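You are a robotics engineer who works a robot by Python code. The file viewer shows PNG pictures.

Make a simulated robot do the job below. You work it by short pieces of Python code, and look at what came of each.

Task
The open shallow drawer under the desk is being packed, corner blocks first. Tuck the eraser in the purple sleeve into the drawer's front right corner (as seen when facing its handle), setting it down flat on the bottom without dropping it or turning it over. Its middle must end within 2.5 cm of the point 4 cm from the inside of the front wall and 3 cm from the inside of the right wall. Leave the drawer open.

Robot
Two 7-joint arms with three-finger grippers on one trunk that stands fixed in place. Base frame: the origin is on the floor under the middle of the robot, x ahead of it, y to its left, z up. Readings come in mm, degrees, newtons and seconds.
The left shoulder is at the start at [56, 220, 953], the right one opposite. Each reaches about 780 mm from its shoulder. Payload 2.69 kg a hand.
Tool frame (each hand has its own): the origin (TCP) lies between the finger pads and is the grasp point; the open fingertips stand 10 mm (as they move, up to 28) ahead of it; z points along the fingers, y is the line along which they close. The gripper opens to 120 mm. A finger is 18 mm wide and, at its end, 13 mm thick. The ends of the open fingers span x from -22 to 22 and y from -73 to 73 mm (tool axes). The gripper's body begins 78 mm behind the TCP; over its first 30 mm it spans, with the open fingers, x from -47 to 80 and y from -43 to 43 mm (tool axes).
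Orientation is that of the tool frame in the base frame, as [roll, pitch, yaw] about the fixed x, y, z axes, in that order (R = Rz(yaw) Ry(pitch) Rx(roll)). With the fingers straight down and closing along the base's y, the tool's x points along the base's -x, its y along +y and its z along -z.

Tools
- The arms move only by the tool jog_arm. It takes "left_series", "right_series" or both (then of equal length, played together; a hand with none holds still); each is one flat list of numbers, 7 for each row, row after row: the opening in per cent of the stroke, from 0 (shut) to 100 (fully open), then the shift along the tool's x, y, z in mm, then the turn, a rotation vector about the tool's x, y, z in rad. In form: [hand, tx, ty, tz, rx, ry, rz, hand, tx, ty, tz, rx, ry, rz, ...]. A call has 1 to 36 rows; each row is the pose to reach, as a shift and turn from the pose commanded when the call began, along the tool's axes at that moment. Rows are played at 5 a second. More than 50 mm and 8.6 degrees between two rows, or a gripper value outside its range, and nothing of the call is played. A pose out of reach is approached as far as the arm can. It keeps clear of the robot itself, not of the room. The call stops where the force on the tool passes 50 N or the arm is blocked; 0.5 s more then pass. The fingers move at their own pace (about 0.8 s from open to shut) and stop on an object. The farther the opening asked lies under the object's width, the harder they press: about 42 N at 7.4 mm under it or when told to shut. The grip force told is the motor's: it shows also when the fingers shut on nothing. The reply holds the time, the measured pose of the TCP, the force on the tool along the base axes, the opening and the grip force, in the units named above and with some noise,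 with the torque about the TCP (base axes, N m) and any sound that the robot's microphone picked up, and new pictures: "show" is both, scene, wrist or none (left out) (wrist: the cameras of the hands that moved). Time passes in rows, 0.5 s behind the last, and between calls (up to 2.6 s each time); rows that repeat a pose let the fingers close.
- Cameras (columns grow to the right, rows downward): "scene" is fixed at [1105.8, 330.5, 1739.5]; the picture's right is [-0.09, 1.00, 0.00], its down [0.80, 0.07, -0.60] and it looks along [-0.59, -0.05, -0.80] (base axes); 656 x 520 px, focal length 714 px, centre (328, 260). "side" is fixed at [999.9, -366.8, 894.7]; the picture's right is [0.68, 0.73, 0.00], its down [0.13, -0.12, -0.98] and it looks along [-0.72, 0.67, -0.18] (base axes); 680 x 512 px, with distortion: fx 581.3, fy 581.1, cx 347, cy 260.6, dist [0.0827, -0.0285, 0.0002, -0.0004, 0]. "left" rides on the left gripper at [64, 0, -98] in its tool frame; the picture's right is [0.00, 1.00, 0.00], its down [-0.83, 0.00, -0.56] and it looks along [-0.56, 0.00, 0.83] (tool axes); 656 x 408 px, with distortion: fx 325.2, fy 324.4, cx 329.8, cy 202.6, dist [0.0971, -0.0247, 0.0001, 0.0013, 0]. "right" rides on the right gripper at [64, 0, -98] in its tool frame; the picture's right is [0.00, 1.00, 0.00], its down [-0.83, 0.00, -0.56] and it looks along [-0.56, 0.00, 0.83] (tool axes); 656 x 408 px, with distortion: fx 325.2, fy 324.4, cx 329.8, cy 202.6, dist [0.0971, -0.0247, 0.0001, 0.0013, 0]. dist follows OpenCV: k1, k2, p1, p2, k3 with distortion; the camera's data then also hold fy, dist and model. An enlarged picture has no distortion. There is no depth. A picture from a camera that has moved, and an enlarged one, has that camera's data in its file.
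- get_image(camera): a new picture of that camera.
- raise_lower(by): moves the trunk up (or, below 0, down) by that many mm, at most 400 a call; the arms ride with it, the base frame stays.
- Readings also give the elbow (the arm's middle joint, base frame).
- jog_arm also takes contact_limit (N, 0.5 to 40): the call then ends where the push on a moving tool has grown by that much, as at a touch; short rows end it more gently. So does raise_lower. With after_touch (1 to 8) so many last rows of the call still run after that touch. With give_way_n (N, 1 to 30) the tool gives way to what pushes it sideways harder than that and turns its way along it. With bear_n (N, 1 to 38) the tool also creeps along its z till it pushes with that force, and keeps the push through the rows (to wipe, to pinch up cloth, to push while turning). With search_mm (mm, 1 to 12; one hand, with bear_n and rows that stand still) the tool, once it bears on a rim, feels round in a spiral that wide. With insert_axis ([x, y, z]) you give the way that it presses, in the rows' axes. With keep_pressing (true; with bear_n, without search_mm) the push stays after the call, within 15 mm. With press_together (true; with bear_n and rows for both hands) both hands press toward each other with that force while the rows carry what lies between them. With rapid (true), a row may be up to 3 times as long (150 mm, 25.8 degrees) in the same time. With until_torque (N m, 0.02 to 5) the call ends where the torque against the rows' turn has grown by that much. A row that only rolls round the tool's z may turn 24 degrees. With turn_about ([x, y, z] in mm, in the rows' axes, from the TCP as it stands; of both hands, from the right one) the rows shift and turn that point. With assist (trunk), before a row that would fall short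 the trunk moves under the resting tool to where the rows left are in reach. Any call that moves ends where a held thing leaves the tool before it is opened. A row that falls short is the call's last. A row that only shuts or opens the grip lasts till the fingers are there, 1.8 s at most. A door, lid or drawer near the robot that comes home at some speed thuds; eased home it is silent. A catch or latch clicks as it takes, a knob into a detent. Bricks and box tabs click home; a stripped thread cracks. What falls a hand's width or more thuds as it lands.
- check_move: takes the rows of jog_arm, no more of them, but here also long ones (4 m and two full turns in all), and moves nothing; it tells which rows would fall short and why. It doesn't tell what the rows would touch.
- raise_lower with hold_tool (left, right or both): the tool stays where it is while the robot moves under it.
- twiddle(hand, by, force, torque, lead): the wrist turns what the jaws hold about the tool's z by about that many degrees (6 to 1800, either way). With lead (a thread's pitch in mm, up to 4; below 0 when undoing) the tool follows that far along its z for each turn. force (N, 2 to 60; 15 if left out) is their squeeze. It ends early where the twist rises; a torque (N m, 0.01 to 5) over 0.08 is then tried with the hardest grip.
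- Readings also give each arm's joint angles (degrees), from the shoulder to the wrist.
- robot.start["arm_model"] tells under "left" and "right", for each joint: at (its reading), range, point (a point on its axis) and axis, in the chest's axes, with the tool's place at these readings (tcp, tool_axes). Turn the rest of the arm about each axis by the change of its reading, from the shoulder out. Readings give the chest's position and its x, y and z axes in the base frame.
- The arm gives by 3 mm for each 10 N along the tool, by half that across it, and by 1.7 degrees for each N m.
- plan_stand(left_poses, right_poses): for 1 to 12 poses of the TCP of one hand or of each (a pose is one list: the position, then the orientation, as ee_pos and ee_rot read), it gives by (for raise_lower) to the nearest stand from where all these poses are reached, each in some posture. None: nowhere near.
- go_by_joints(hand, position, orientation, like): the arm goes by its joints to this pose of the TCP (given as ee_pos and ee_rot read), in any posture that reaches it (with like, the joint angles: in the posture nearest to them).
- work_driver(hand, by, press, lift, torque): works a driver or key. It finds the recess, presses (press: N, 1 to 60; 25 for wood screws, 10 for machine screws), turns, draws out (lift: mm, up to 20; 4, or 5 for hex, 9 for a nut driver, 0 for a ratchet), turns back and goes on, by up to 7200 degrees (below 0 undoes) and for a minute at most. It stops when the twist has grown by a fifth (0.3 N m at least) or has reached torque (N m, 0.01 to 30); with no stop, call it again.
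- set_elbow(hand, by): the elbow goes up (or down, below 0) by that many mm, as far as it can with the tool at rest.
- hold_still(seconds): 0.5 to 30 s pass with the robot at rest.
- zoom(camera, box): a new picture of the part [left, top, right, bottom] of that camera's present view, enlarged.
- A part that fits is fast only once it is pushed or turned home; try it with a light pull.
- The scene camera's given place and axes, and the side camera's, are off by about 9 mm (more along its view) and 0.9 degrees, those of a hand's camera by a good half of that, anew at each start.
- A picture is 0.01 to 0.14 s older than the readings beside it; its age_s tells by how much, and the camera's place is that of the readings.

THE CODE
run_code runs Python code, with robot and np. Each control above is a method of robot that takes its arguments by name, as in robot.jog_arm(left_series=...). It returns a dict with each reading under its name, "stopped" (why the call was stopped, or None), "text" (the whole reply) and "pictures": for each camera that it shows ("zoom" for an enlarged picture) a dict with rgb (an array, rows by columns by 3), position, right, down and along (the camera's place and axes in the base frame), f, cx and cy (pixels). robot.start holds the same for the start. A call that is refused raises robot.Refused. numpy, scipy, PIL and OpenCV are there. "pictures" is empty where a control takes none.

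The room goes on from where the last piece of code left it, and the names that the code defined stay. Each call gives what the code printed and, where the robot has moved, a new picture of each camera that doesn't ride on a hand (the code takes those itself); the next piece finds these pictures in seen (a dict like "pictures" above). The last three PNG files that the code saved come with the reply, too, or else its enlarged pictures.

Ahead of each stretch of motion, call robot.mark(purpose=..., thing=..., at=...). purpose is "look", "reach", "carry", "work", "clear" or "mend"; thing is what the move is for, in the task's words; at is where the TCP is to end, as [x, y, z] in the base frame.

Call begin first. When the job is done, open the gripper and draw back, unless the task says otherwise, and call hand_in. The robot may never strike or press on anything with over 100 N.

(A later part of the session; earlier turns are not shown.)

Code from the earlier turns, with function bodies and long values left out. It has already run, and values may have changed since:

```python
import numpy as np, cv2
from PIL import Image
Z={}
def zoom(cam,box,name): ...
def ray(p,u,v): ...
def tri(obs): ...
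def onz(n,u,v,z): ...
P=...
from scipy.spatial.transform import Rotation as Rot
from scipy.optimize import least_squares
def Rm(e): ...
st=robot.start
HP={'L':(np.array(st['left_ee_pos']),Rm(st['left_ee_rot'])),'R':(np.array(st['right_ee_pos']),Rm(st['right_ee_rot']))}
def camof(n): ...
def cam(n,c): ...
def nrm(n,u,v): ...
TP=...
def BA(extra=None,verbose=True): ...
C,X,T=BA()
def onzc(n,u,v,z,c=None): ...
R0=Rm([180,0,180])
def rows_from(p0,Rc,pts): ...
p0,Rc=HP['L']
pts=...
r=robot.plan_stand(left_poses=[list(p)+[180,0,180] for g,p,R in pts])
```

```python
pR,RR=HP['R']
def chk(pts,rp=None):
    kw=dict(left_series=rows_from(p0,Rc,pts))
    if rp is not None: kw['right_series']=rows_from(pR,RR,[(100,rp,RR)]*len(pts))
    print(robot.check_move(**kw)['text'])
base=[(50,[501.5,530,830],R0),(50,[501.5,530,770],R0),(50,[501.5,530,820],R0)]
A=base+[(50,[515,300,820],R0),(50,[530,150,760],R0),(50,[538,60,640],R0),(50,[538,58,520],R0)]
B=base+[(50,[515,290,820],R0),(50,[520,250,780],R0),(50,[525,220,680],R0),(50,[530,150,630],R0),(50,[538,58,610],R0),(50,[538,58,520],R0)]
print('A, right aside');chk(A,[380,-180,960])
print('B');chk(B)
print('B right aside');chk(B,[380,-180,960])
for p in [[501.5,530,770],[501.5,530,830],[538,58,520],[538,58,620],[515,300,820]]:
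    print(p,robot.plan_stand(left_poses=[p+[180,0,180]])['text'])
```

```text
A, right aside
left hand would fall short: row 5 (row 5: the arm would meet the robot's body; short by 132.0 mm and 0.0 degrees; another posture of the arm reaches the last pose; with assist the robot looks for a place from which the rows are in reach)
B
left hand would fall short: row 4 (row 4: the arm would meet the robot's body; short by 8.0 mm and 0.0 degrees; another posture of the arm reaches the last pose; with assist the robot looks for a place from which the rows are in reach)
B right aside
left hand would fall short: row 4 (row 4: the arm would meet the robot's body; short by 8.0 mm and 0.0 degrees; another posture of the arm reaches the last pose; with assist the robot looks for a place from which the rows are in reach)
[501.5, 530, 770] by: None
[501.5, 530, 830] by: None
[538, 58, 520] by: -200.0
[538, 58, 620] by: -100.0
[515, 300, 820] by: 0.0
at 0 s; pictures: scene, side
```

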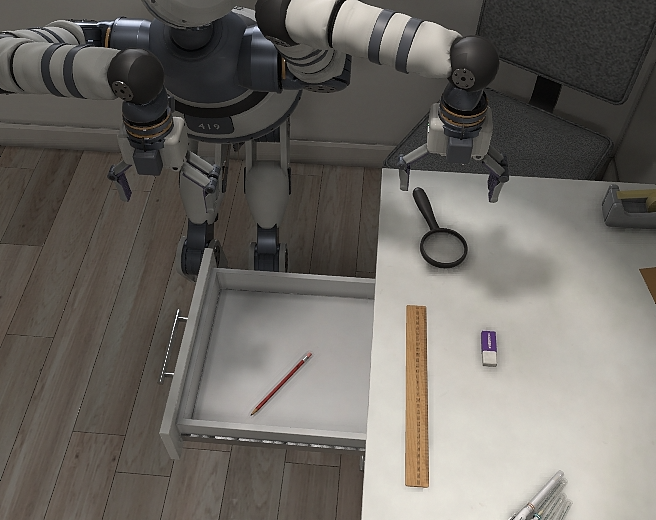

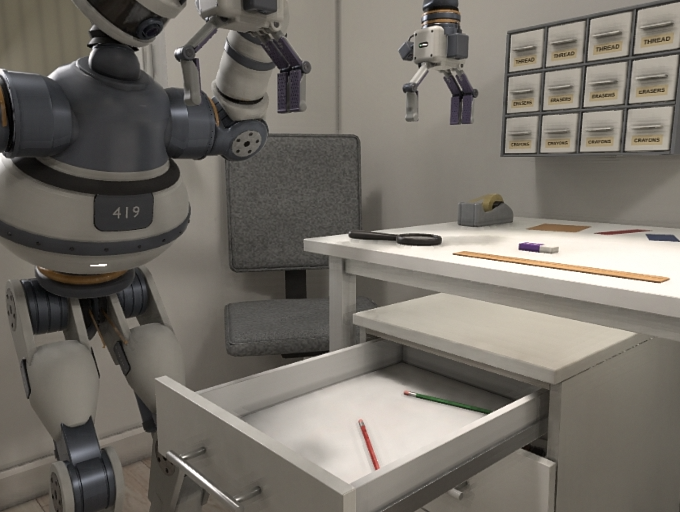

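```python
AM=robot.start['arm_model']
def fk(q,side='left',ch=None):
    m=AM[side];R=np.eye(3);t=np.zeros(3);pts=[]
    for i in range(7):
        a=np.array(m['axis'][i]);a=a/np.linalg.norm(a);p=np.array(m['point'][i])
        pts.append(R@p+t)
        Ri=Rot.from_rotvec(a*np.radians(q[i]-m['at'][i])).as_matrix()
        t=R@(p-Ri@p)+t;R=R@Ri
    tcp=R@np.array(m['tcp'])+t;Rt=R@np.array(m['tool_axes']).T
    cp,cR=ch if ch else CH
    return cp+cR@tcp,cR@Rt,[cp+cR@p for p in pts]
CH=(np.array(st['chest position']),np.array(st['chest axes']).T)
p,R,pp=fk(st['left_joint angles']);print(p.round(1),R.round(2),np.round(pp))
rg=np.array(AM['left']['range'])
def ik(p,R,q0,ch=None,fix=None):
    def f(q):
        a,b,_=fk(q,'left',ch)
        r=list(a-p)+list(300*Rot.from_matrix(R.T@b).as_rotvec())+list(0.002*(q-q0))
        if fix: r.append(q[fix[0]]-fix[1])
        return r
    s=least_squares(f,np.clip(q0,rg[:,0]+.01,rg[:,1]-.01),bounds=(rg[:,0],rg[:,1]))
    return s.x,np.linalg.norm(s.fun[:6])
q0=np.array(st['left_joint angles'])
for tgt in [[501.5,530,770],[515,300,820],[530,150,700],[538,58,620],[538,58,520]]:
    print(tgt)
    for j3 in [-30,-50,-73,-90,-110,-130]:
        q,e=ik(np.array(tgt),R0,q0,fix=(2,j3));pp=fk(q)[2]
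        print('  ',q.round(0),round(e,1),'elbow',pp[3].round(0),'sh-wr',np.linalg.norm(pp[5]-pp[1]).round(0))
```

```text
[353.3 438.7 965.4] [[-1.  0.  0.]
 [ 0.  1.  0.]
 [-0.  0. -1.]] [[  57.  155.  953.]
 [  57.  221.  953.]
 [ 111.  204. 1020.]
 [ 246.  191. 1175.]
 [ 292.  267. 1193.]
 [ 353.  439. 1186.]
 [ 353.  439. 1131.]]
[501.5, 530, 770]
   [145.  26. -30.  42.  17. -73. -41.] 0.0 elbow [ 297.  362. 1044.] sh-wr 543.0
   [139.  20. -50.  42.  41. -77. -49.] 0.0 elbow [ 313.  341. 1029.] sh-wr 543.0
   [130.  15. -73.  42.  67. -85. -55.] 0.0 elbow [ 326.  325. 1001.] sh-wr 543.0
   [123.  14. -90.  42.  86. -93. -57.] 0.0 elbow [331. 321. 976.] sh-wr 543.0
   [ 115.   16. -110.   42.  108. -101.  -56.] 0.0 elbow [330. 326. 946.] sh-wr 543.0
   [ 108.   20. -130.   42.  131. -109.  -51.] 0.0 elbow [322. 341. 921.] sh-wr 543.0
[515, 300, 820]
   [161.  -9. -30.  77.  31. -65. -29.] 0.0 elbow [ 287.  188. 1131.] sh-wr 473.0
   [152. -19. -50.  77.  52. -75. -41.] 0.0 elbow [ 301.  144. 1095.] sh-wr 473.0
   [142. -23. -67.  75.  65. -85. -46.] 7.0 elbow [ 316.  131. 1056.] sh-wr 480.0
   [129. -23. -90.  71.  82. -99. -48.] 15.7 elbow [ 331.  133. 1005.] sh-wr 490.0
   [ 115.  -23. -115.   75.  100. -112.  -50.] 5.2 elbow [335. 131. 947.] sh-wr 478.0
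   [ 111.  -23. -121.   78.  104. -115.  -49.] 2.8 elbow [334. 130. 930.] sh-wr 472.0
[530, 150, 700]
   [148. -23. -20.  74.  37. -54. -14.] 3.8 elbow [ 307.  116. 1063.] sh-wr 482.0
   [146. -23. -22.  71.  39. -56. -15.] 11.0 elbow [ 310.  117. 1056.] sh-wr 488.0
   [143. -23. -27.  67.  42. -60. -16.] 21.4 elbow [ 316.  119. 1044.] sh-wr 498.0
   [115. -23. -90.  34.  90. -93. -11.] 59.8 elbow [335. 133. 934.] sh-wr 552.0
   [  90.  -23. -147.   61.  139. -114.  -15.] 32.9 elbow [310. 121. 845.] sh-wr 511.0
   [  90.  -23. -147.   61.  139. -114.  -15.] 32.9 elbow [310. 121. 845.] sh-wr 511.0
[538, 58, 620]
   [132. -23.  -8.  53.  18. -52.   9.] 9.0 elbow [326. 111. 987.] sh-wr 527.0
   [110. -23. -50.  13.  48. -77.  14.] 34.3 elbow [327. 127. 894.] sh-wr 563.0
   [106. -19. -73.   2.  69. -81.  18.] 32.7 elbow [332. 151. 883.] sh-wr 561.0
   [106. -19. -90.   2.  86. -81.  18.] 32.7 elbow [334. 152. 890.] sh-wr 561.0
   [ 105.  -19. -110.    2.  106.  -82.   18.] 32.7 elbow [335. 150. 898.] sh-wr 561.0
   [ 105.  -19. -130.    2.  126.  -82.   18.] 32.7 elbow [336. 147. 905.] sh-wr 561.0
[538, 58, 520]
   [106. -23. -28.  25.  27. -56.  12.] 6.8 elbow [318. 119. 869.] sh-wr 559.0
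   [100. -23. -50.  16.  47. -63.  12.] 9.6 elbow [313. 127. 848.] sh-wr 562.0
   [ 95. -18. -73.   2.  66. -68.  18.] 8.3 elbow [315. 156. 832.] sh-wr 561.0
   [ 95. -23. -90.  12.  85. -68.  12.] 9.9 elbow [312. 133. 841.] sh-wr 563.0
   [  93.  -23. -110.   13.  104.  -70.   12.] 9.8 elbow [311. 132. 840.] sh-wr 563.0
   [  94.  -18. -130.    2.  123.  -69.   18.] 8.2 elbow [323. 152. 853.] sh-wr 561.0
at 0 s; pictures: none, as the robot has not moved
```

```python
for tgt in [[501.5,530,830],[501.5,530,770],[515,300,820],[530,150,700],[538,58,620],[538,58,520]]:
    print(tgt)
    for j3 in [-10,10,30,50,70,90,110]:
        q,e=ik(np.array(tgt),R0,np.array([140,10,j3,50,-j3,-70,-10.]),fix=(2,j3));pp=fk(q)[2]
        print('  ',q.round(0),round(e,1),'elbow',pp[3].round(0),'sh-wr',np.linalg.norm(pp[5]-pp[1]).round(0))
```

```text
[501.5, 530, 830]
   [151.  33. -10.  36.  -8. -82. -32.] 0.0 elbow [ 275.  383. 1061.] sh-wr 550.0
   [151.  39.  10.  36. -29. -84. -26.] 0.0 elbow [ 264.  401. 1055.] sh-wr 550.0
   [149.  44.  30.  36. -48. -88. -21.] 0.0 elbow [ 257.  414. 1042.] sh-wr 550.0
   [144.  48.  50.  36. -64. -92. -18.] 0.0 elbow [ 254.  424. 1028.] sh-wr 550.0
   [138.  51.  70.  36. -79. -97. -16.] 0.0 elbow [ 254.  429. 1012.] sh-wr 550.0
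   [ 131.   51.   90.   36.  -93. -102.  -16.] 0.0 elbow [256. 431. 997.] sh-wr 550.0
   [ 124.   51.  110.   36. -108. -107.  -17.] 0.0 elbow [260. 429. 982.] sh-wr 550.0
[501.5, 530, 770]
   [148.  34. -10.  42.  -7. -72. -32.] 0.0 elbow [ 280.  386. 1046.] sh-wr 543.0
   [148.  41.  10.  42. -29. -75. -24.] 0.0 elbow [ 265.  408. 1038.] sh-wr 543.0
   [145.  47.  30.  42. -48. -79. -19.] 0.0 elbow [ 255.  425. 1023.] sh-wr 543.0
   [139.  52.  50.  42. -64. -84. -15.] 0.0 elbow [ 249.  435. 1006.] sh-wr 543.0
   [131.  54.  70.  42. -78. -89. -13.] 0.0 elbow [246. 441. 987.] sh-wr 543.0
   [123.  55.  90.  42. -91. -95. -13.] 0.0 elbow [247. 443. 969.] sh-wr 543.0
   [ 115.   54.  110.   42. -104. -100.  -14.] 0.0 elbow [249. 441. 951.] sh-wr 543.0
[515, 300, 820]
   [166.   5. -10.  77.   4. -60. -12.] 0.0 elbow [ 273.  249. 1149.] sh-wr 473.0
   [166.  19.  10.  77. -24. -63.   6.] 0.0 elbow [ 264.  313. 1139.] sh-wr 473.0
   [161.  32.  30.  77. -46. -71.  18.] 0.0 elbow [ 261.  363. 1108.] sh-wr 473.0
   [152.  40.  50.  77. -62. -81.  26.] 0.0 elbow [ 263.  393. 1069.] sh-wr 473.0
   [141.  45.  70.  77. -74. -90.  29.] 0.0 elbow [ 268.  408. 1031.] sh-wr 473.0
   [129.  47.  90.  77. -84. -99.  31.] 0.0 elbow [274. 413. 995.] sh-wr 473.0
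   [ 117.   45.  110.   77.  -95. -108.   31.] 0.0 elbow [282. 408. 958.] sh-wr 473.0
[530, 150, 700]
   [150. -18. -10.  75.  24. -49.  -6.] 0.0 elbow [ 309.  138. 1076.] sh-wr 480.0
   [150.  -3.  10.  75.  -9. -47.  14.] 0.0 elbow [ 319.  199. 1082.] sh-wr 480.0
   [145.  10.  30.  75. -40. -54.  32.] 0.0 elbow [ 326.  257. 1062.] sh-wr 480.0
   [137.  20.  50.  75. -62. -64.  42.] 0.0 elbow [ 330.  299. 1025.] sh-wr 480.0
   [126.  25.  70.  75. -79. -76.  47.] 0.0 elbow [330. 322. 980.] sh-wr 480.0
   [114.  27.  90.  75. -93. -87.  48.] 0.0 elbow [328. 329. 934.] sh-wr 480.0
   [ 103.   25.  110.   75. -107.  -99.   46.] 0.0 elbow [324. 322. 889.] sh-wr 480.0
[538, 58, 620]
   [133. -23.  -5.  56.  15. -49.  11.] 1.7 elbow [324. 110. 995.] sh-wr 522.0
   [133. -15.  10.  56.  -8. -48.  23.] 0.0 elbow [334. 139. 998.] sh-wr 520.0
   [130.  -6.  30.  56. -37. -53.  36.] 0.0 elbow [344. 178. 986.] sh-wr 520.0
   [123.   2.  50.  56. -61. -61.  45.] 0.0 elbow [349. 211. 959.] sh-wr 520.0
   [115.   7.  70.  56. -82. -71.  48.] 0.0 elbow [348. 231. 924.] sh-wr 520.0
   [ 105.    9.   90.   56. -100.  -81.   48.] 0.0 elbow [341. 237. 887.] sh-wr 520.0
   [  96.    7.  110.   56. -118.  -91.   45.] 0.0 elbow [330. 231. 850.] sh-wr 520.0
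[538, 58, 520]
   [112. -21. -10.  35.  10. -49.  15.] 0.0 elbow [326. 121. 895.] sh-wr 551.0
   [112. -15.  10.  35. -15. -49.  24.] 0.0 elbow [332. 141. 894.] sh-wr 551.0
   [110.  -9.  30.  35. -40. -53.  31.] 0.0 elbow [335. 161. 887.] sh-wr 551.0
   [106.  -4.  50.  35. -64. -58.  36.] 0.0 elbow [335. 177. 873.] sh-wr 551.0
   [101.  -1.  70.  35. -85. -64.  39.] 0.0 elbow [330. 187. 855.] sh-wr 551.0
   [  95.   -0.   90.   35. -104.  -71.   38.] 0.0 elbow [323. 191. 836.] sh-wr 551.0
   [  89.   -1.  110.   35. -124.  -77.   35.] 0.0 elbow [314. 187. 817.] sh-wr 551.0
at 0 s; pictures: none, as the robot has not moved
```

```python
pre=np.array([501,530,835.])
qg,e=ik(pre,R0,np.array([144,48,50,36,-64,-92,-18.]),fix=(2,50));print(qg.round(1),e)
for t in np.linspace(0,1,11):
    p,R,pp=fk(q0+(qg-q0)*t);print(round(t,1),p.round(0),'toolz',R[:,2].round(2),'elbow',pp[3].round(0),'wrist',pp[5].round(0))
```

```text
[144.5  48.   50.   35.3 -64.  -92.9 -18.1] 3.4098221387241107e-06
0.0 [353. 439. 965.] toolz [ 0.  0. -1.] elbow [ 246.  191. 1175.] wrist [ 353.  439. 1186.]
0.1 [359. 431. 919.] toolz [-0.21 -0.07 -0.98] elbow [ 260.  219. 1164.] wrist [ 405.  445. 1134.]
0.2 [366. 423. 882.] toolz [-0.37 -0.08 -0.93] elbow [ 272.  245. 1150.] wrist [ 447.  441. 1086.]
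0.3 [379. 416. 852.] toolz [-0.46 -0.06 -0.89] elbow [ 281.  271. 1135.] wrist [ 481.  430. 1047.]
0.4 [397. 411. 830.] toolz [-0.49 -0.03 -0.87] elbow [ 286.  295. 1119.] wrist [ 506.  417. 1021.]
0.5 [420. 409. 814.] toolz [-0.48  0.   -0.88] elbow [ 289.  318. 1103.] wrist [ 525.  408. 1008.]
0.6 [446. 412. 807.] toolz [-0.41  0.02 -0.91] elbow [ 288.  341. 1087.] wrist [ 537.  408. 1007.]
0.7 [471. 423. 807.] toolz [-0.32  0.02 -0.95] elbow [ 284.  362. 1071.] wrist [ 543.  419. 1016.]
0.8 [492. 446. 814.] toolz [-0.21  0.01 -0.98] elbow [ 278.  383. 1056.] wrist [ 539.  444. 1030.]
0.9 [504. 482. 825.] toolz [-0.1   0.   -0.99] elbow [ 268.  403. 1042.] wrist [ 526.  482. 1044.]
1.0 [501. 530. 835.] toolz [-0. -0. -1.] elbow [ 254.  423. 1030.] wrist [ 501.  530. 1055.]
at 0 s; pictures: none, as the robot has not moved
```

```python
robot.mark(purpose="reach",thing="eraser in the purple sleeve",at=[501,530,770])
r=robot.go_by_joints(hand='left',position=[501,530,835],orientation=[180,0,180],like=[float(a) for a in qg])
print(r['text']);last=r
r=robot.get_image(camera='left');Z['left1']=r['pictures']['left']
Image.fromarray(Z['left1']['rgb']).resize((1312,816),Image.LANCZOS).save('left1.png')
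```

```text
time: 3.3
left_ee_pos: [499.7, 530.5, 835.0]
left_ee_rot: [-179.9, 0.0, 180.0]
left_ft_force: [-0.1, 0.0, 1.4]
left_moment: [-0.01, 0.01, -0.02]
left_grip_width: 119.8
left_gripper_force: 0.1
left_joint angles: [144.3, 47.2, 46.7, 34.3, -60.9, -92.0, -19.1]
left_elbow: [255.2, 417.5, 1033.0]
right_ee_pos: [405.7, 19.7, 960.2]
right_ee_rot: [-180.0, 0.0, 180.0]
right_ft_force: [0.9, -0.3, 0.3]
right_moment: [-0.03, -0.01, 0.02]
right_grip_width: 120.1
right_gripper_force: 0.2
right_joint angles: [149.9, 5.5, 91.3, 74.4, 119.8, 102.1, -107.5]
right_elbow: [304.5, -221.0, 1109.4]
trunk travel left (down, up): [-325.0, 113.0]
chest position: [38.2, -0.3, 966.3]
chest axes: [[0.8819, 0.0, -0.4714], [0.0, 1.0, 0.0], [0.4714, 0.0, 0.8819]]
at 3 s; pictures: scene, side, left1.png
```

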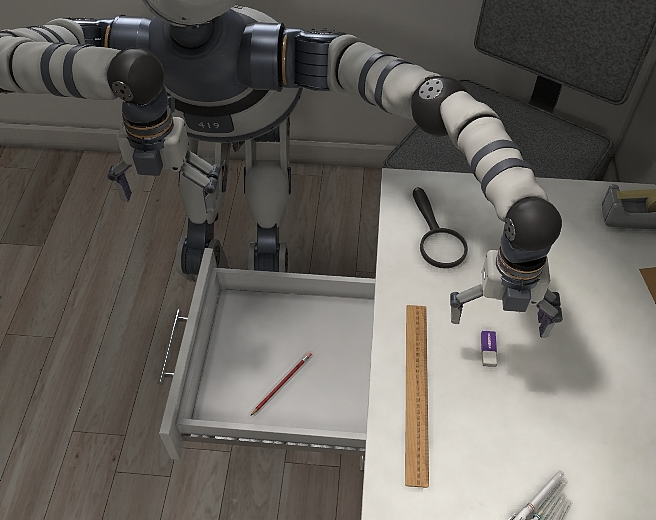

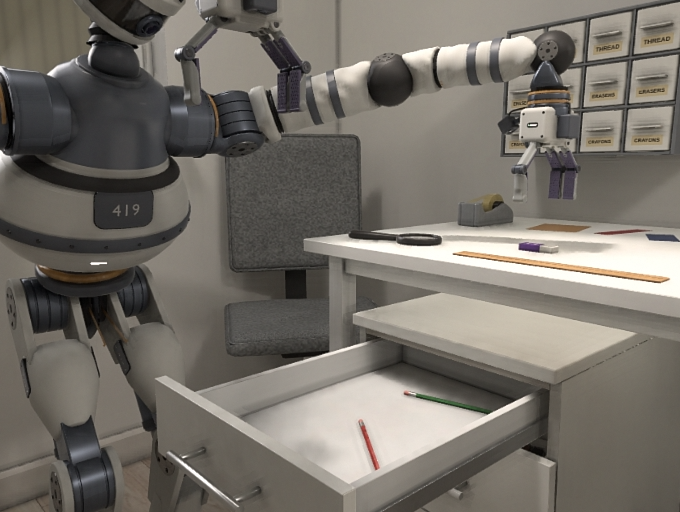

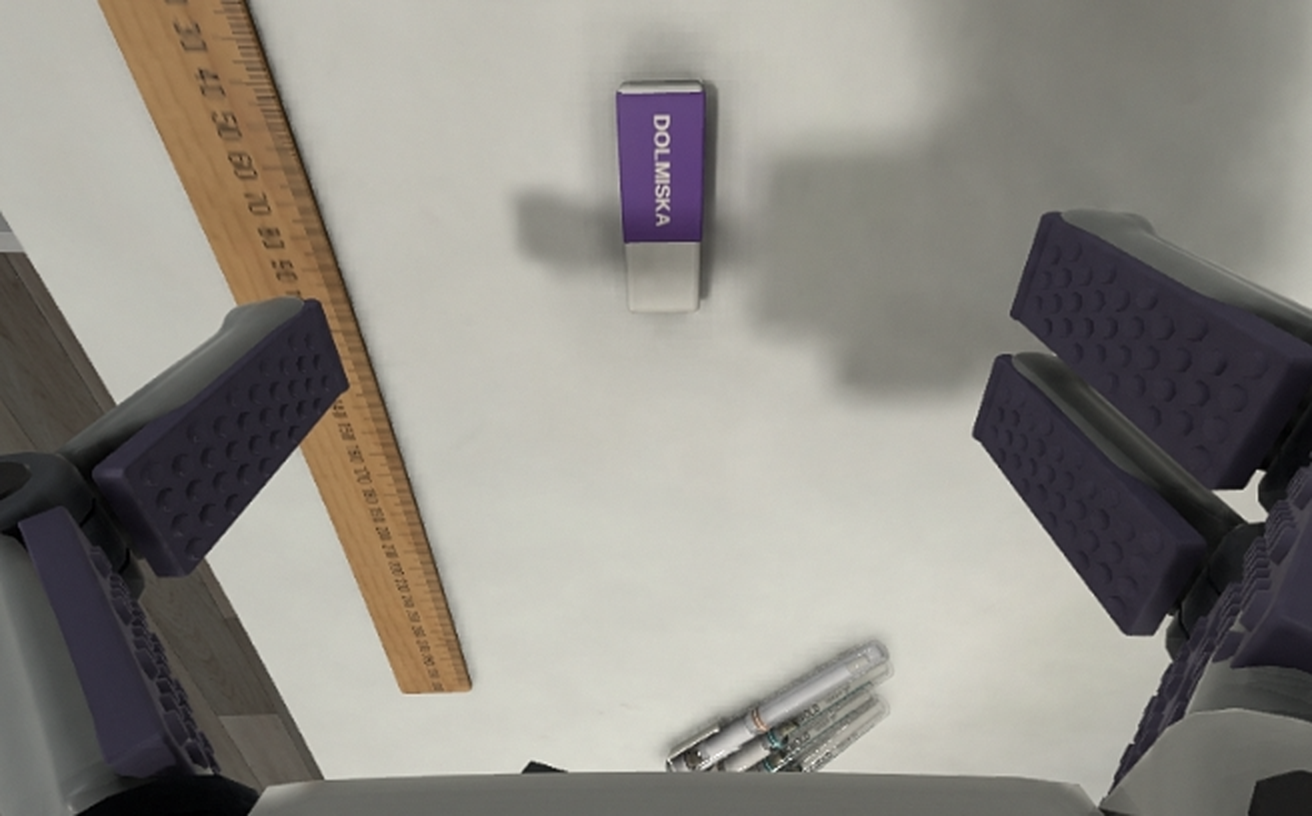

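```python
zoom('left',[270,25,400,170],'l_er1')
def proj(n,W,c=None):
    o,R=cam(n,C if c is None else c);q=R.T@(np.array(W)-o);p=Z[n]
    return (p['cx']+p['f']*q[0]/q[2]).round(1),(p['cy']+p['f']*q[1]/q[2]).round(1)
for k in P:
    if k.startswith('sl'): print(k,proj('l_er1',X[k]))
p0=np.array([501,530,835.]);Rc=R0
base=[(40,[501,530,770],R0),(40,[501,530,815],R0)]
A=base+[(40,[510,400,820],R0),(40,[518,280,810],R0),(40,[528,200,740],R0),(40,[535,110,660],R0),(40,[538,58,610],R0),(40,[538,58,518],R0)]
print('A');chk(A)
print('A, right aside');chk(A,[380,-120,960])
```

```text
l_er1 {'position': array([435.7, 531.2, 935. ]), 'right': array([ 0.0061,  1.    , -0.0055]), 'down': array([ 0.8309, -0.002 ,  0.5564]), 'along': array([ 0.5564, -0.0079, -0.8309]), 'f': 948.9, 'cx': 313.1, 'cy': 506.4, 'age_s': 0.124} (412, 656, 3)
sl_near_-y (np.float64(255.5), np.float64(68.0))
sl_near_+y (np.float64(378.8), np.float64(66.9))
sl_far_-y (np.float64(265.6), np.float64(275.5))
sl_far_+y (np.float64(374.3), np.float64(272.1))
sl_far_-y_bot (np.float64(267.4), np.float64(257.2))
sl_near_-y_bot (np.float64(257.9), np.float64(59.1))
A
every row is in reach
A, right aside
every row is in reach
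at 3 s; pictures: scene, side, l_er1.png
```

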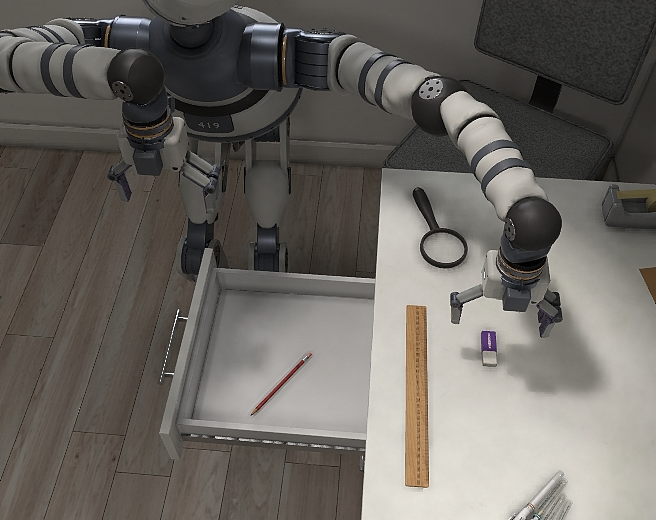

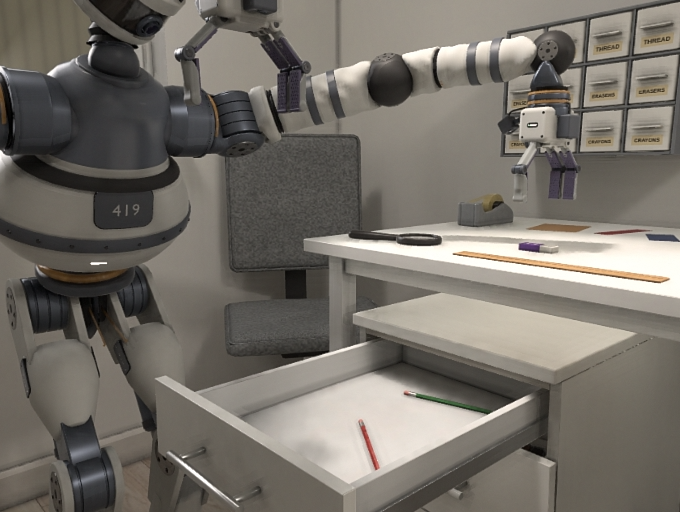

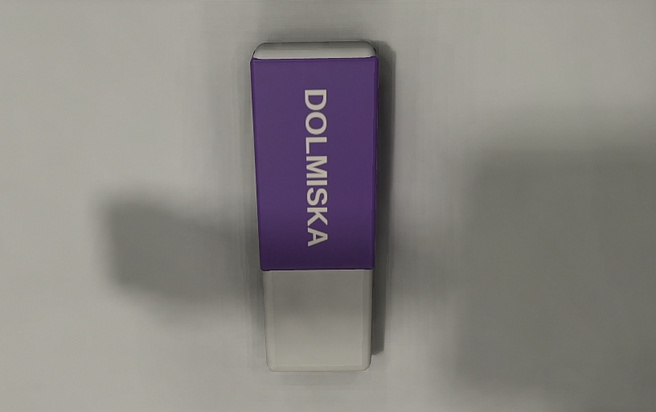

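```python
cmd=np.array([501,530,835.])
def go(pts,**kw):
    global cmd,last
    rows=rows_from(cmd,R0,[(g,p,R0) for g,p in pts])
    r=robot.jog_arm(left_series=rows,**kw);last=r
    print(r['text'])
    if r['stopped'] is None: cmd=np.array(pts[-1][1],float)
    else: print('STOPPED',r['stopped'])
    return r
r=go([(70,[501.3,530,825]),(45,[501.5,530,810]),(38,[501.8,529.8,795]),(38,[502,529.7,783]),(38,[502,529.7,775]),(38,[502,529.7,770.5])])
zoom('side',[490,190,600,272],'d_g')
zoom('left',[200,100,460,300],'l_g')
```

```text
time: 4.9
left_ee_pos: [502.6, 528.9, 771.3]
left_ee_rot: [-180.0, -0.1, 180.0]
left_ft_force: [-0.2, -0.3, -0.6]
left_moment: [0.0, 0.05, -0.01]
left_grip_width: 46.0
left_gripper_force: 0.1
left_joint angles: [139.0, 49.8, 45.3, 40.2, -59.5, -83.0, -16.8]
left_elbow: [254.9, 426.6, 1009.8]
right_ee_pos: [405.8, 19.7, 960.2]
right_ee_rot: [-180.0, 0.1, 180.0]
right_ft_force: [0.1, 0.8, -0.2]
right_moment: [-0.03, -0.01, 0.04]
right_grip_width: 120.1
right_gripper_force: 0.0
right_joint angles: [149.9, 5.5, 91.3, 74.4, 119.8, 102.1, -107.5]
right_elbow: [304.5, -221.0, 1109.4]
left joints allow a turn about the tool's z of: [150.0, -190.0]
trunk travel left (down, up): [-325.0, 113.0]
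chest position: [38.3, -0.3, 966.3]
chest axes: [[0.8818, 0.0, -0.4716], [0.0, 1.0, 0.0], [0.4716, 0.0, 0.8818]]
d_g {'position': array([ 999.9, -366.8,  894.7]), 'right': array([0.6818, 0.7316, 0.    ]), 'down': array([ 0.1285, -0.1198, -0.9844]), 'along': array([-0.7202,  0.6712, -0.1757]), 'f': 3659.7, 'cx': -893.3, 'cy': 441.8, 'age_s': 0.109} (513, 680, 3)
l_g {'position': array([439.4, 530.1, 869.1]), 'right': array([ 0.0057,  1.    , -0.002 ]), 'down': array([ 0.8322, -0.0037,  0.5544]), 'along': array([ 0.5544, -0.0049, -0.8323]), 'f': 673.4, 'cx': 327.9, 'cy': 210.9, 'age_s': 0.122} (412, 656, 3)
at 5 s; pictures: scene, side, d_g.png, l_g.png
```

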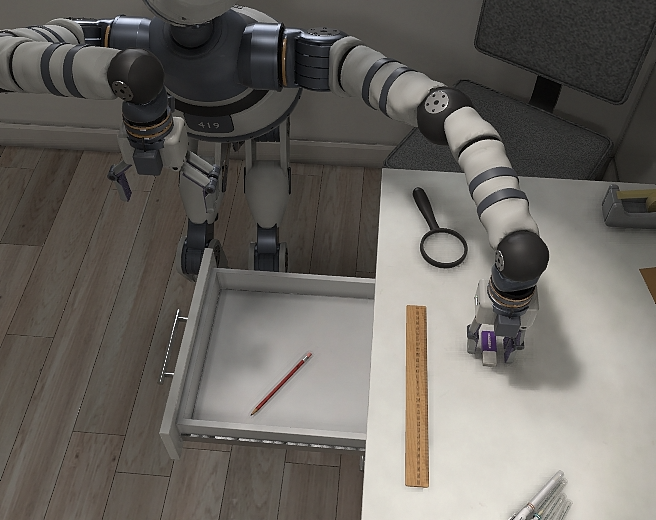

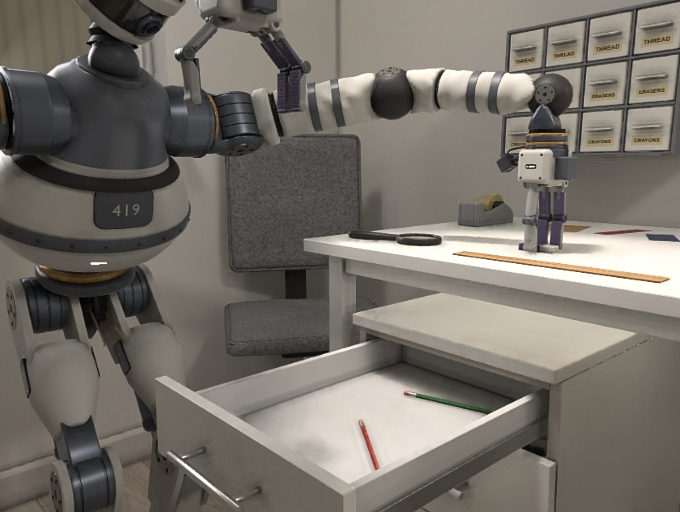

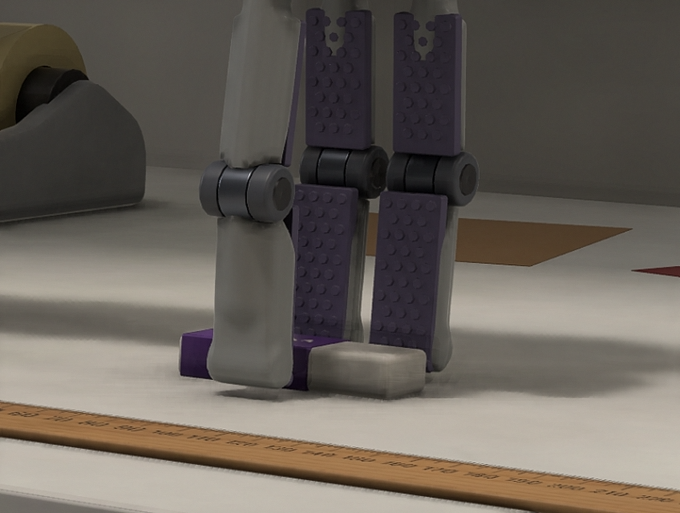

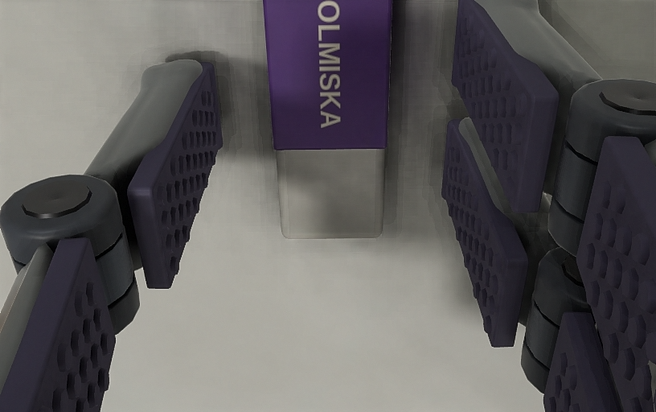

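```python
G=14
r=go([(25,[502,529.7,770]),(G,[502,529.7,770]),(G,[502,529.7,770]),(G,[502,529.7,770])])
zoom('side',[490,190,600,272],'d_g2')
zoom('left',[200,40,460,240],'l_g2')
```

```text
time: 6.5
left_ee_pos: [502.7, 528.8, 771.3]
left_ee_rot: [-180.0, -0.1, 180.0]
left_ft_force: [-0.2, -0.9, 0.3]
left_mean force: [-0.32, -0.06, 0.35]
left_moment: [0.0, 0.01, -0.02]
left_grip_width: 22.2
left_gripper_force: 23.9
left_joint angles: [139.0, 49.8, 45.3, 40.2, -59.4, -83.0, -16.8]
left_elbow: [254.9, 426.6, 1009.8]
right_ee_pos: [405.8, 19.7, 960.2]
right_ee_rot: [-180.0, 0.1, 180.0]
right_ft_force: [0.3, -0.4, -0.6]
right_mean force: [-0.05, 0.06, 0.13]
right_moment: [0.02, 0.01, 0.04]
right_grip_width: 120.1
right_gripper_force: 0.0
right_joint angles: [149.9, 5.5, 91.3, 74.4, 119.8, 102.1, -107.5]
right_elbow: [304.5, -221.0, 1109.4]
left joints allow a turn about the tool's z of: [150.0, -190.0]
trunk travel left (down, up): [-325.0, 113.0]
chest position: [38.3, -0.3, 966.3]
chest axes: [[0.8818, 0.0, -0.4715], [0.0, 1.0, 0.0], [0.4715, 0.0, 0.8818]]
d_g2 {'position': array([ 999.9, -366.8,  894.7]), 'right': array([0.6818, 0.7316, 0.    ]), 'down': array([ 0.1285, -0.1198, -0.9844]), 'along': array([-0.7202,  0.6712, -0.1757]), 'f': 3659.7, 'cx': -893.3, 'cy': 441.8, 'age_s': 0.108} (513, 680, 3)
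l_g2 {'position': array([439.4, 530. , 869.1]), 'right': array([ 0.0058,  1.    , -0.0019]), 'down': array([ 0.8321, -0.0038,  0.5546]), 'along': array([ 0.5546, -0.0049, -0.8322]), 'f': 679.6, 'cx': 327.9, 'cy': 333.3, 'age_s': 0.121} (412, 656, 3)
at 7 s; pictures: scene, side, d_g2.png, l_g2.png
```

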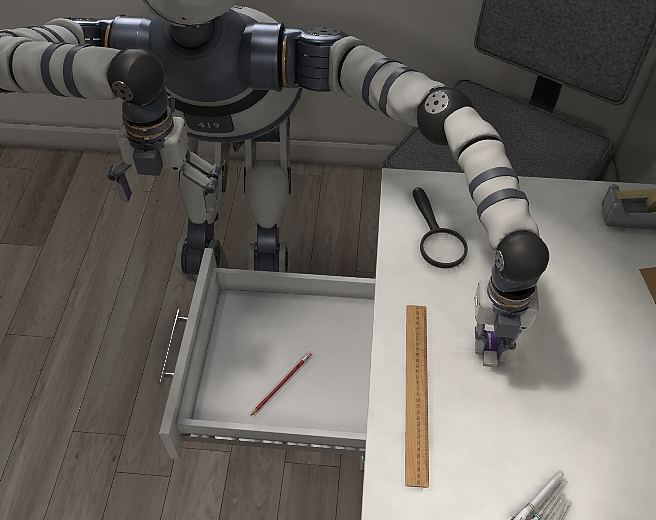

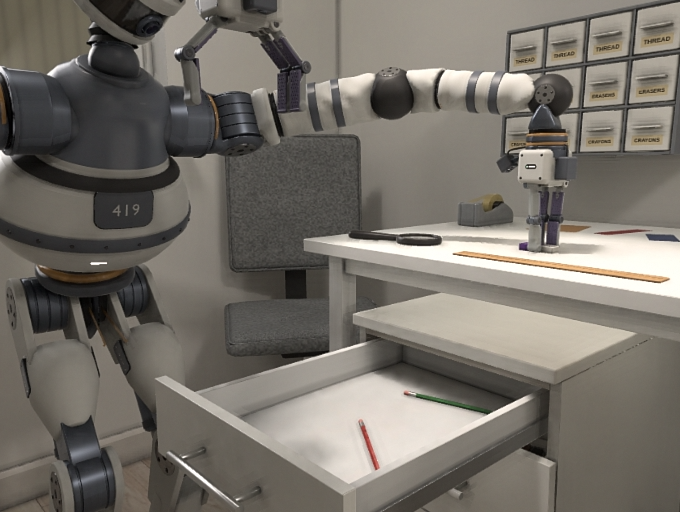

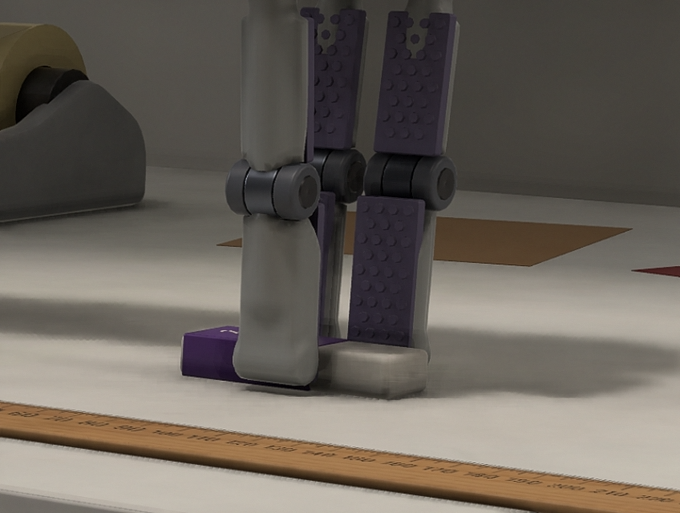

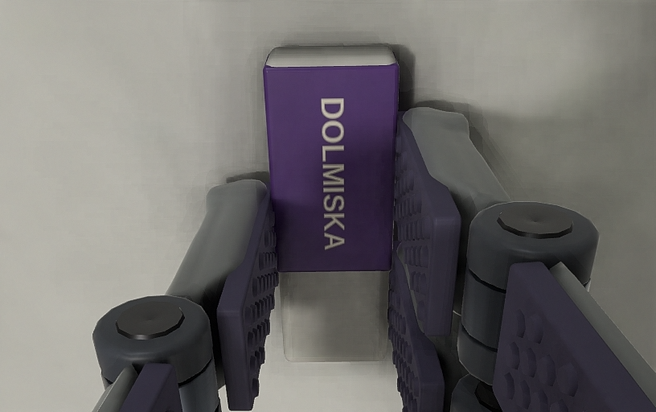

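```python
from scipy.interpolate import CubicSpline, PchipInterpolator
way=np.array([[502,529.7,770],[502,529,792],[503,515,812],[506,470,820],[512,380,818],[518,295,803],[523,235,755],[528,185,680],[532,135,620],[535,90,596],[537,62,586]])
s=np.r_[0,np.cumsum(np.linalg.norm(np.diff(way,axis=0),axis=1))]
sp=PchipInterpolator(s,way)
n=24
w=np.minimum(1,np.minimum((np.arange(n)+1)/5,(n-np.arange(n))/5));ss=np.cumsum(w)/w.sum()*s[-1]
path=sp(ss);print(s[-1],np.linalg.norm(np.diff(np.vstack([way[0],path]),axis=0),axis=1).round(0))
print(robot.check_move(left_series=rows_from(cmd,R0,[(G,p,R0) for p in path]+[(G,[538,57,520],R0)]))['text'])
print('probe into right hand:',robot.check_move(left_series=rows_from(cmd,R0,[(G,[450,400,900],R0),(G,[420,200,900],R0),(G,[410,40,900],R0)]))['text'])
RH=np.array([[x,y,z] for x in (384,406,430) for y,z in ((80,950),(93,950),(102,1002),(63,1040),(70,1100))]+[[452,45,1040],[452,45,1090]],float)
def segd(a,b,Q):
    t=np.clip((Q-a)@(b-a)/((b-a)@(b-a)),0,1);return np.linalg.norm(a+t[:,None]*(b-a)-Q,axis=1).min()
CH=(np.array(last['chest position']),np.array(last['chest axes']).T)
for j3 in (25,45,65):
    q=np.array(last['left_joint angles']);o=[]
    for p in list(path[10:])+[np.array([538,57,520.])]:
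        q,e=ik(p,R0,q,fix=(2,j3));pp=fk(q)[2];o.append(round(min(segd(pp[3],pp[5],RH),segd(pp[1],pp[3],RH),segd(pp[5],p,RH))))
    print(j3,o)
```

```text
595.3619666486964 [ 6. 12. 18. 22. 31. 30. 30. 30. 30. 31. 29. 29. 31. 30. 30. 30. 30. 31.
 30. 29. 24. 18. 12.  6.]
every row is in reach
probe into right hand: left hand would fall short: row 3 (row 3: the arm would meet the other arm; short by 62.0 mm and 0.0 degrees; no clear posture reaches the last pose from here; it does with the tool turned by [-30.0, 0.0, 0.0] degrees about the base axes; with assist the robot looks for a place from which the rows are in reach)
25 [211, 188, 167, 150, 138, 130, 119, 107, 95, 81, 70, 62, 58, 56, 98]
45 [213, 191, 171, 157, 149, 140, 130, 123, 115, 104, 94, 87, 83, 81, 114]
65 [213, 191, 173, 160, 152, 143, 136, 132, 129, 121, 114, 108, 104, 103, 130]
at 7 s; pictures: scene, side
```

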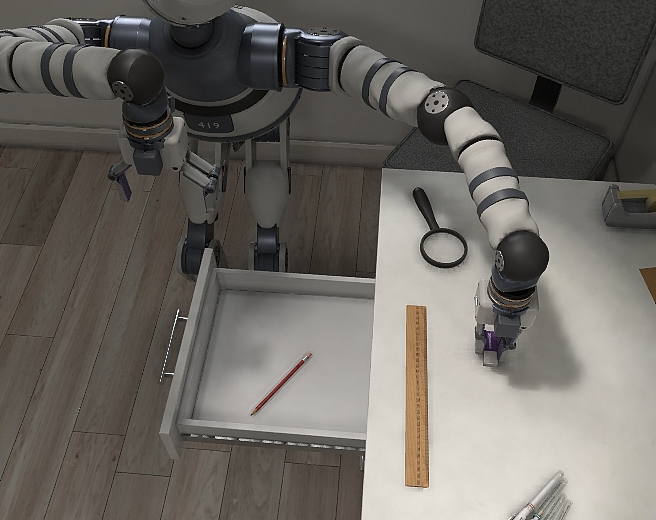

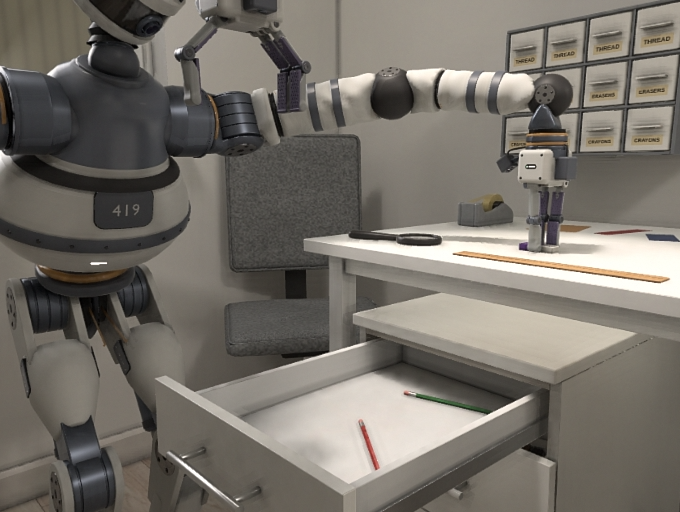

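```python
robot.mark(purpose="carry",thing="eraser in the purple sleeve",at=[538,57,522])
r=go([(G,p) for p in path],show='wrist')
Z['left2']=r['pictures']['left']
Image.fromarray(Z['left2']['rgb']).resize((1312,816),Image.LANCZOS).save('left2.png')
zoom('scene',[150,340,290,460],'s_h')
zoom('side',[250,300,450,512],'d_h')
```

```text
time: 11.7
left_ee_pos: [537.9, 60.9, 586.2]
left_ee_rot: [-179.9, -0.1, 179.9]
left_ft_force: [-0.4, -0.4, -0.9]
left_moment: [0.01, -0.02, 0.01]
left_grip_width: 22.2
left_gripper_force: 24.3
left_joint angles: [118.7, 1.4, 49.0, 52.7, -61.9, -58.7, 43.1]
left_elbow: [348.1, 205.6, 935.2]
right_ee_pos: [405.8, 19.7, 960.1]
right_ee_rot: [-180.0, 0.1, 180.0]
right_ft_force: [0.2, -0.7, -0.1]
right_moment: [0.0, -0.03, -0.02]
right_grip_width: 120.1
right_gripper_force: 0.1
right_joint angles: [150.7, 5.3, 91.7, 73.8, 120.0, 102.6, -107.6]
right_elbow: [301.4, -218.1, 1107.0]
left joints allow a turn about the tool's z of: [210.0, -140.0]
trunk travel left (down, up): [-325.0, 113.0]
chest position: [38.1, -0.3, 962.1]
chest axes: [[0.8786, 0.0, -0.4776], [0.0, 1.0, 0.0], [0.4776, 0.0, 0.8786]]
s_h {'position': array([1105.8,  330.5, 1739.5]), 'right': array([-0.0868,  0.9962,  0.    ]), 'down': array([ 0.7999,  0.0697, -0.5961]), 'along': array([-0.5939, -0.0518, -0.8029]), 'f': 3095.5, 'cx': 796.0, 'cy': -346.7, 'age_s': 0.13} (520, 656, 3)
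d_h {'position': array([ 999.9, -366.8,  894.7]), 'right': array([0.6818, 0.7316, 0.    ]), 'down': array([ 0.1285, -0.1198, -0.9844]), 'along': array([-0.7202,  0.6712, -0.1757]), 'f': 1429.8, 'cx': 332.5, 'cy': -96.7, 'age_s': 0.133} (513, 680, 3)
at 12 s; pictures: scene, side, left2.png, s_h.png, d_h.png
```

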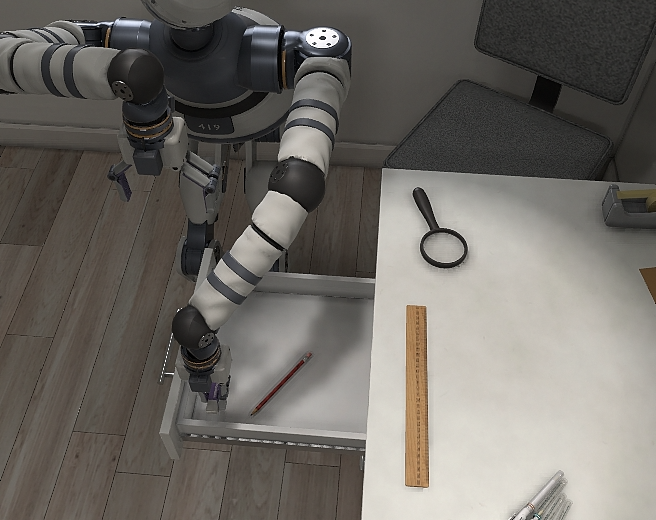

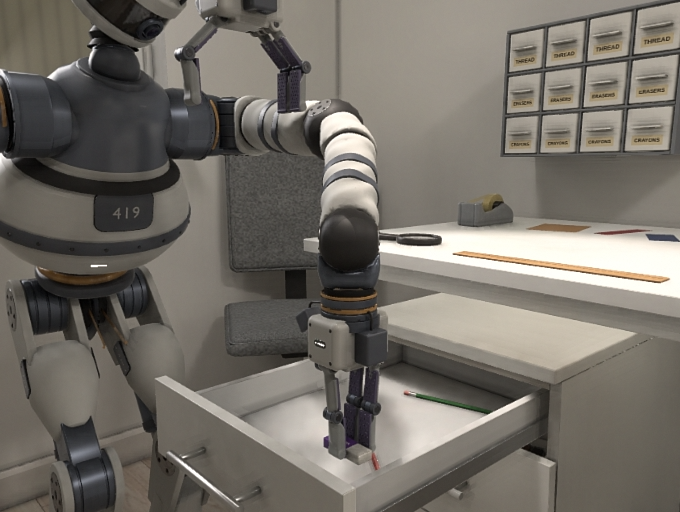

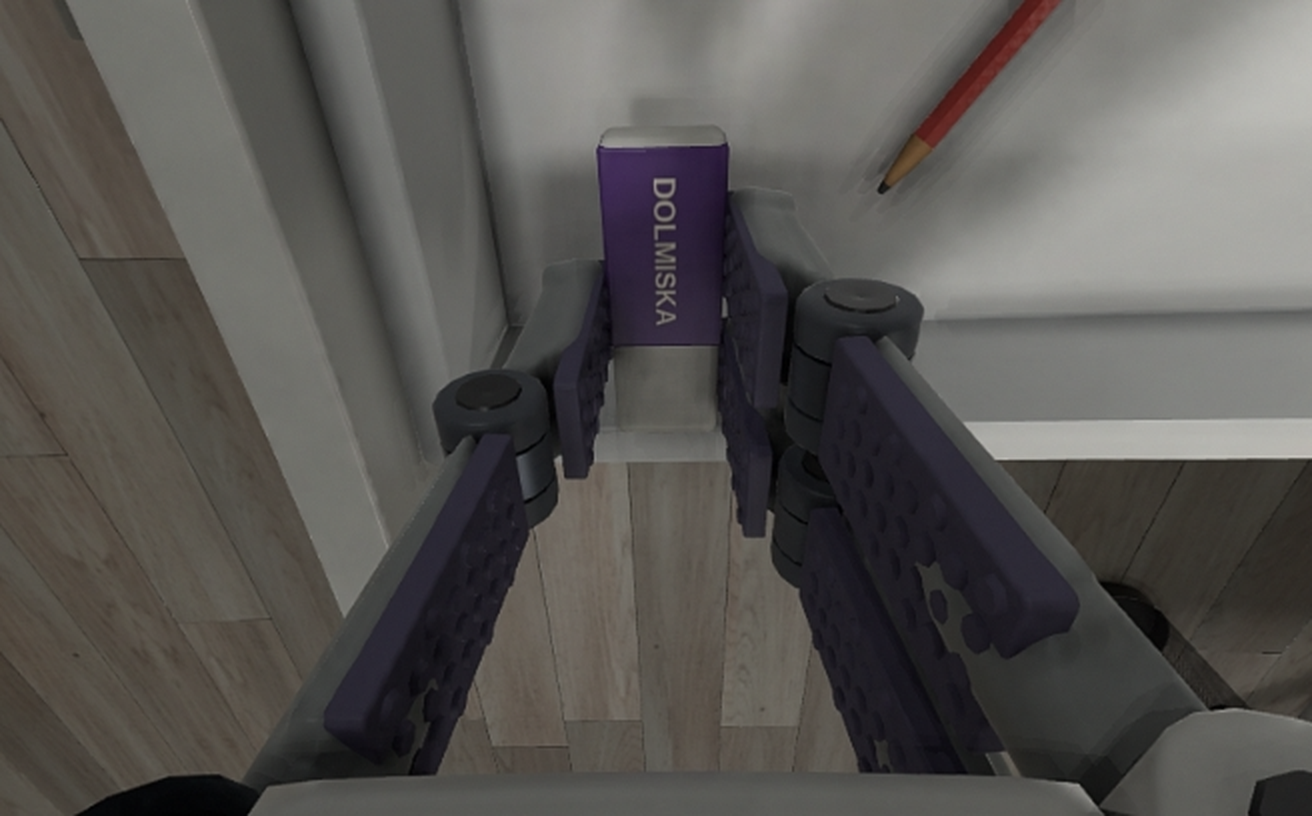

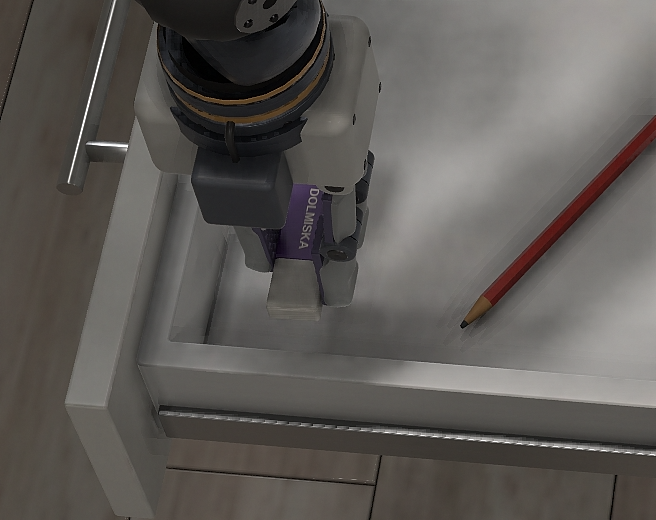

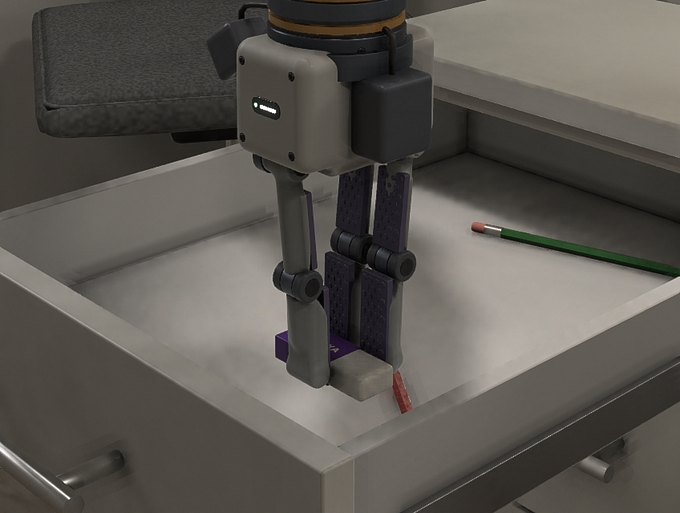

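```python
print('corner bottom',onzc('left2',508/2,326/2,489.6))
print('front wall foot',onzc('left2',460/2,20/2,489.6),onzc('left2',484/2,170/2,489.6))
print('front wall top inner',onzc('left2',358/2,20/2,546.6),onzc('left2',436/2,350/2,546.6))
print('right wall foot',onzc('left2',1000/2,318/2,489.6),onzc('left2',1250/2,311/2,489.6))
print('right wall top inner',onzc('left2',1000/2,423/2,546.6),onzc('left2',1250/2,420/2,546.6),onzc('left2',660/2,431/2,546.6))
print('pencil tip',onzc('left2',881/2,191/2,493))
zt=586.2-32.3+11.2
print('eraser',onzc('left2',598/2,148/2,zt),onzc('left2',729/2,146/2,zt),onzc('left2',620/2,429/2,zt-.7),onzc('left2',714/2,429/2,zt-.7))
P['pen_tip'].append(('left2',881/2,191/2));P['co_bot_in'].append(('left2',508/2,326/2))
C2,X2,T2=BA(verbose=False)
for k in ['pen_tip','co_bot_in','co_top_in','panel_top_in','desk_co']: print(k,X2[k].round(1))
```

```text
corner bottom [573.9   9.5 489.6]
front wall foot [489.4  10.9 489.6] [524.9  10.3 489.6]
front wall top inner [486.3   8.4 546.6] [551.9   7.3 546.6]
right wall foot [574.  167.5 489.6] [573.8 239.6 489.6]
right wall top inner [574.7 144.2 546.6] [574.5 200.4 546.6] [576.2  59.8 546.6]
pencil tip [532.  122.5 493. ]
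eraser [503.4  50.7 565.1] [503.5  73.  565.1] [562.8  51.2 564.4] [563.1  72.3 564.4]
pen_tip [533.  122.6 492.3]
co_bot_in [574.3  10.1 489. ]
co_top_in [574.3   9.9 545.8]
panel_top_in [616.8  -3.  571.8]
desk_co [ 99.5 341.8 738.8]
at 12 s; pictures: none, as the robot has not moved
```

```python
xy=[539.3,56.3]
pts=[(G,[538.3,58.5,576]),(G,xy+[562])]+[(G,xy+[z]) for z in (547,535,529,526,524.5,523.3,522.2,521.2,520.2,519.2,518.2,517.2)]
r=go(pts,contact_limit=3,show='wrist')
Z['left3']=r['pictures']['left']
Image.fromarray(Z['left3']['rgb']).resize((1312,816),Image.LANCZOS).save('left3.png')
zoom('scene',[160,360,280,460],'s_p')
```

```text
time: 16.2
left_ee_pos: [541.3, 57.5, 520.3]
left_ee_rot: [-179.9, 0.0, 180.0]
left_ft_force: [-1.2, -0.1, 0.6]
left_moment: [-0.04, -0.03, 0.01]
left_grip_width: 22.2
left_gripper_force: 24.2
left_joint angles: [106.2, -5.4, 47.9, 33.6, -60.4, -57.9, 34.9]
left_elbow: [335.4, 174.6, 871.0]
right_ee_pos: [405.7, 19.7, 960.1]
right_ee_rot: [-180.0, 0.1, 180.0]
right_ft_force: [0.0, 0.5, -0.9]
right_moment: [0.01, 0.0, 0.04]
right_grip_width: 120.1
right_gripper_force: 0.0
right_joint angles: [150.7, 5.4, 91.7, 73.8, 120.0, 102.6, -107.6]
right_elbow: [303.7, -218.6, 1109.0]
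left joints allow a turn about the tool's z of: [210.0, -140.0]
trunk travel left (down, up): [-324.0, 114.0]
chest position: [38.0, -0.3, 962.1]
chest axes: [[0.8786, 0.0, -0.4775], [0.0, 1.0, 0.0], [0.4775, 0.0, 0.8786]]
stopped in row 13 (left hand): the force on the tool changed by as much as was asked; the commanded pose now lies on the row's line, as far along as the tool got
STOPPED stopped in row 13 (left hand): the force on the tool changed by as much as was asked; the commanded pose now lies on the row's line, as far along as the tool got
s_p {'position': array([1105.8,  330.5, 1739.5]), 'right': array([-0.0868,  0.9962,  0.    ]), 'down': array([ 0.7999,  0.0697, -0.5961]), 'along': array([-0.5939, -0.0518, -0.8029]), 'f': 3714.6, 'cx': 889.6, 'cy': -520.0, 'age_s': 0.112} (520, 656, 3)
at 16 s; pictures: scene, side, left3.png, s_p.png
```

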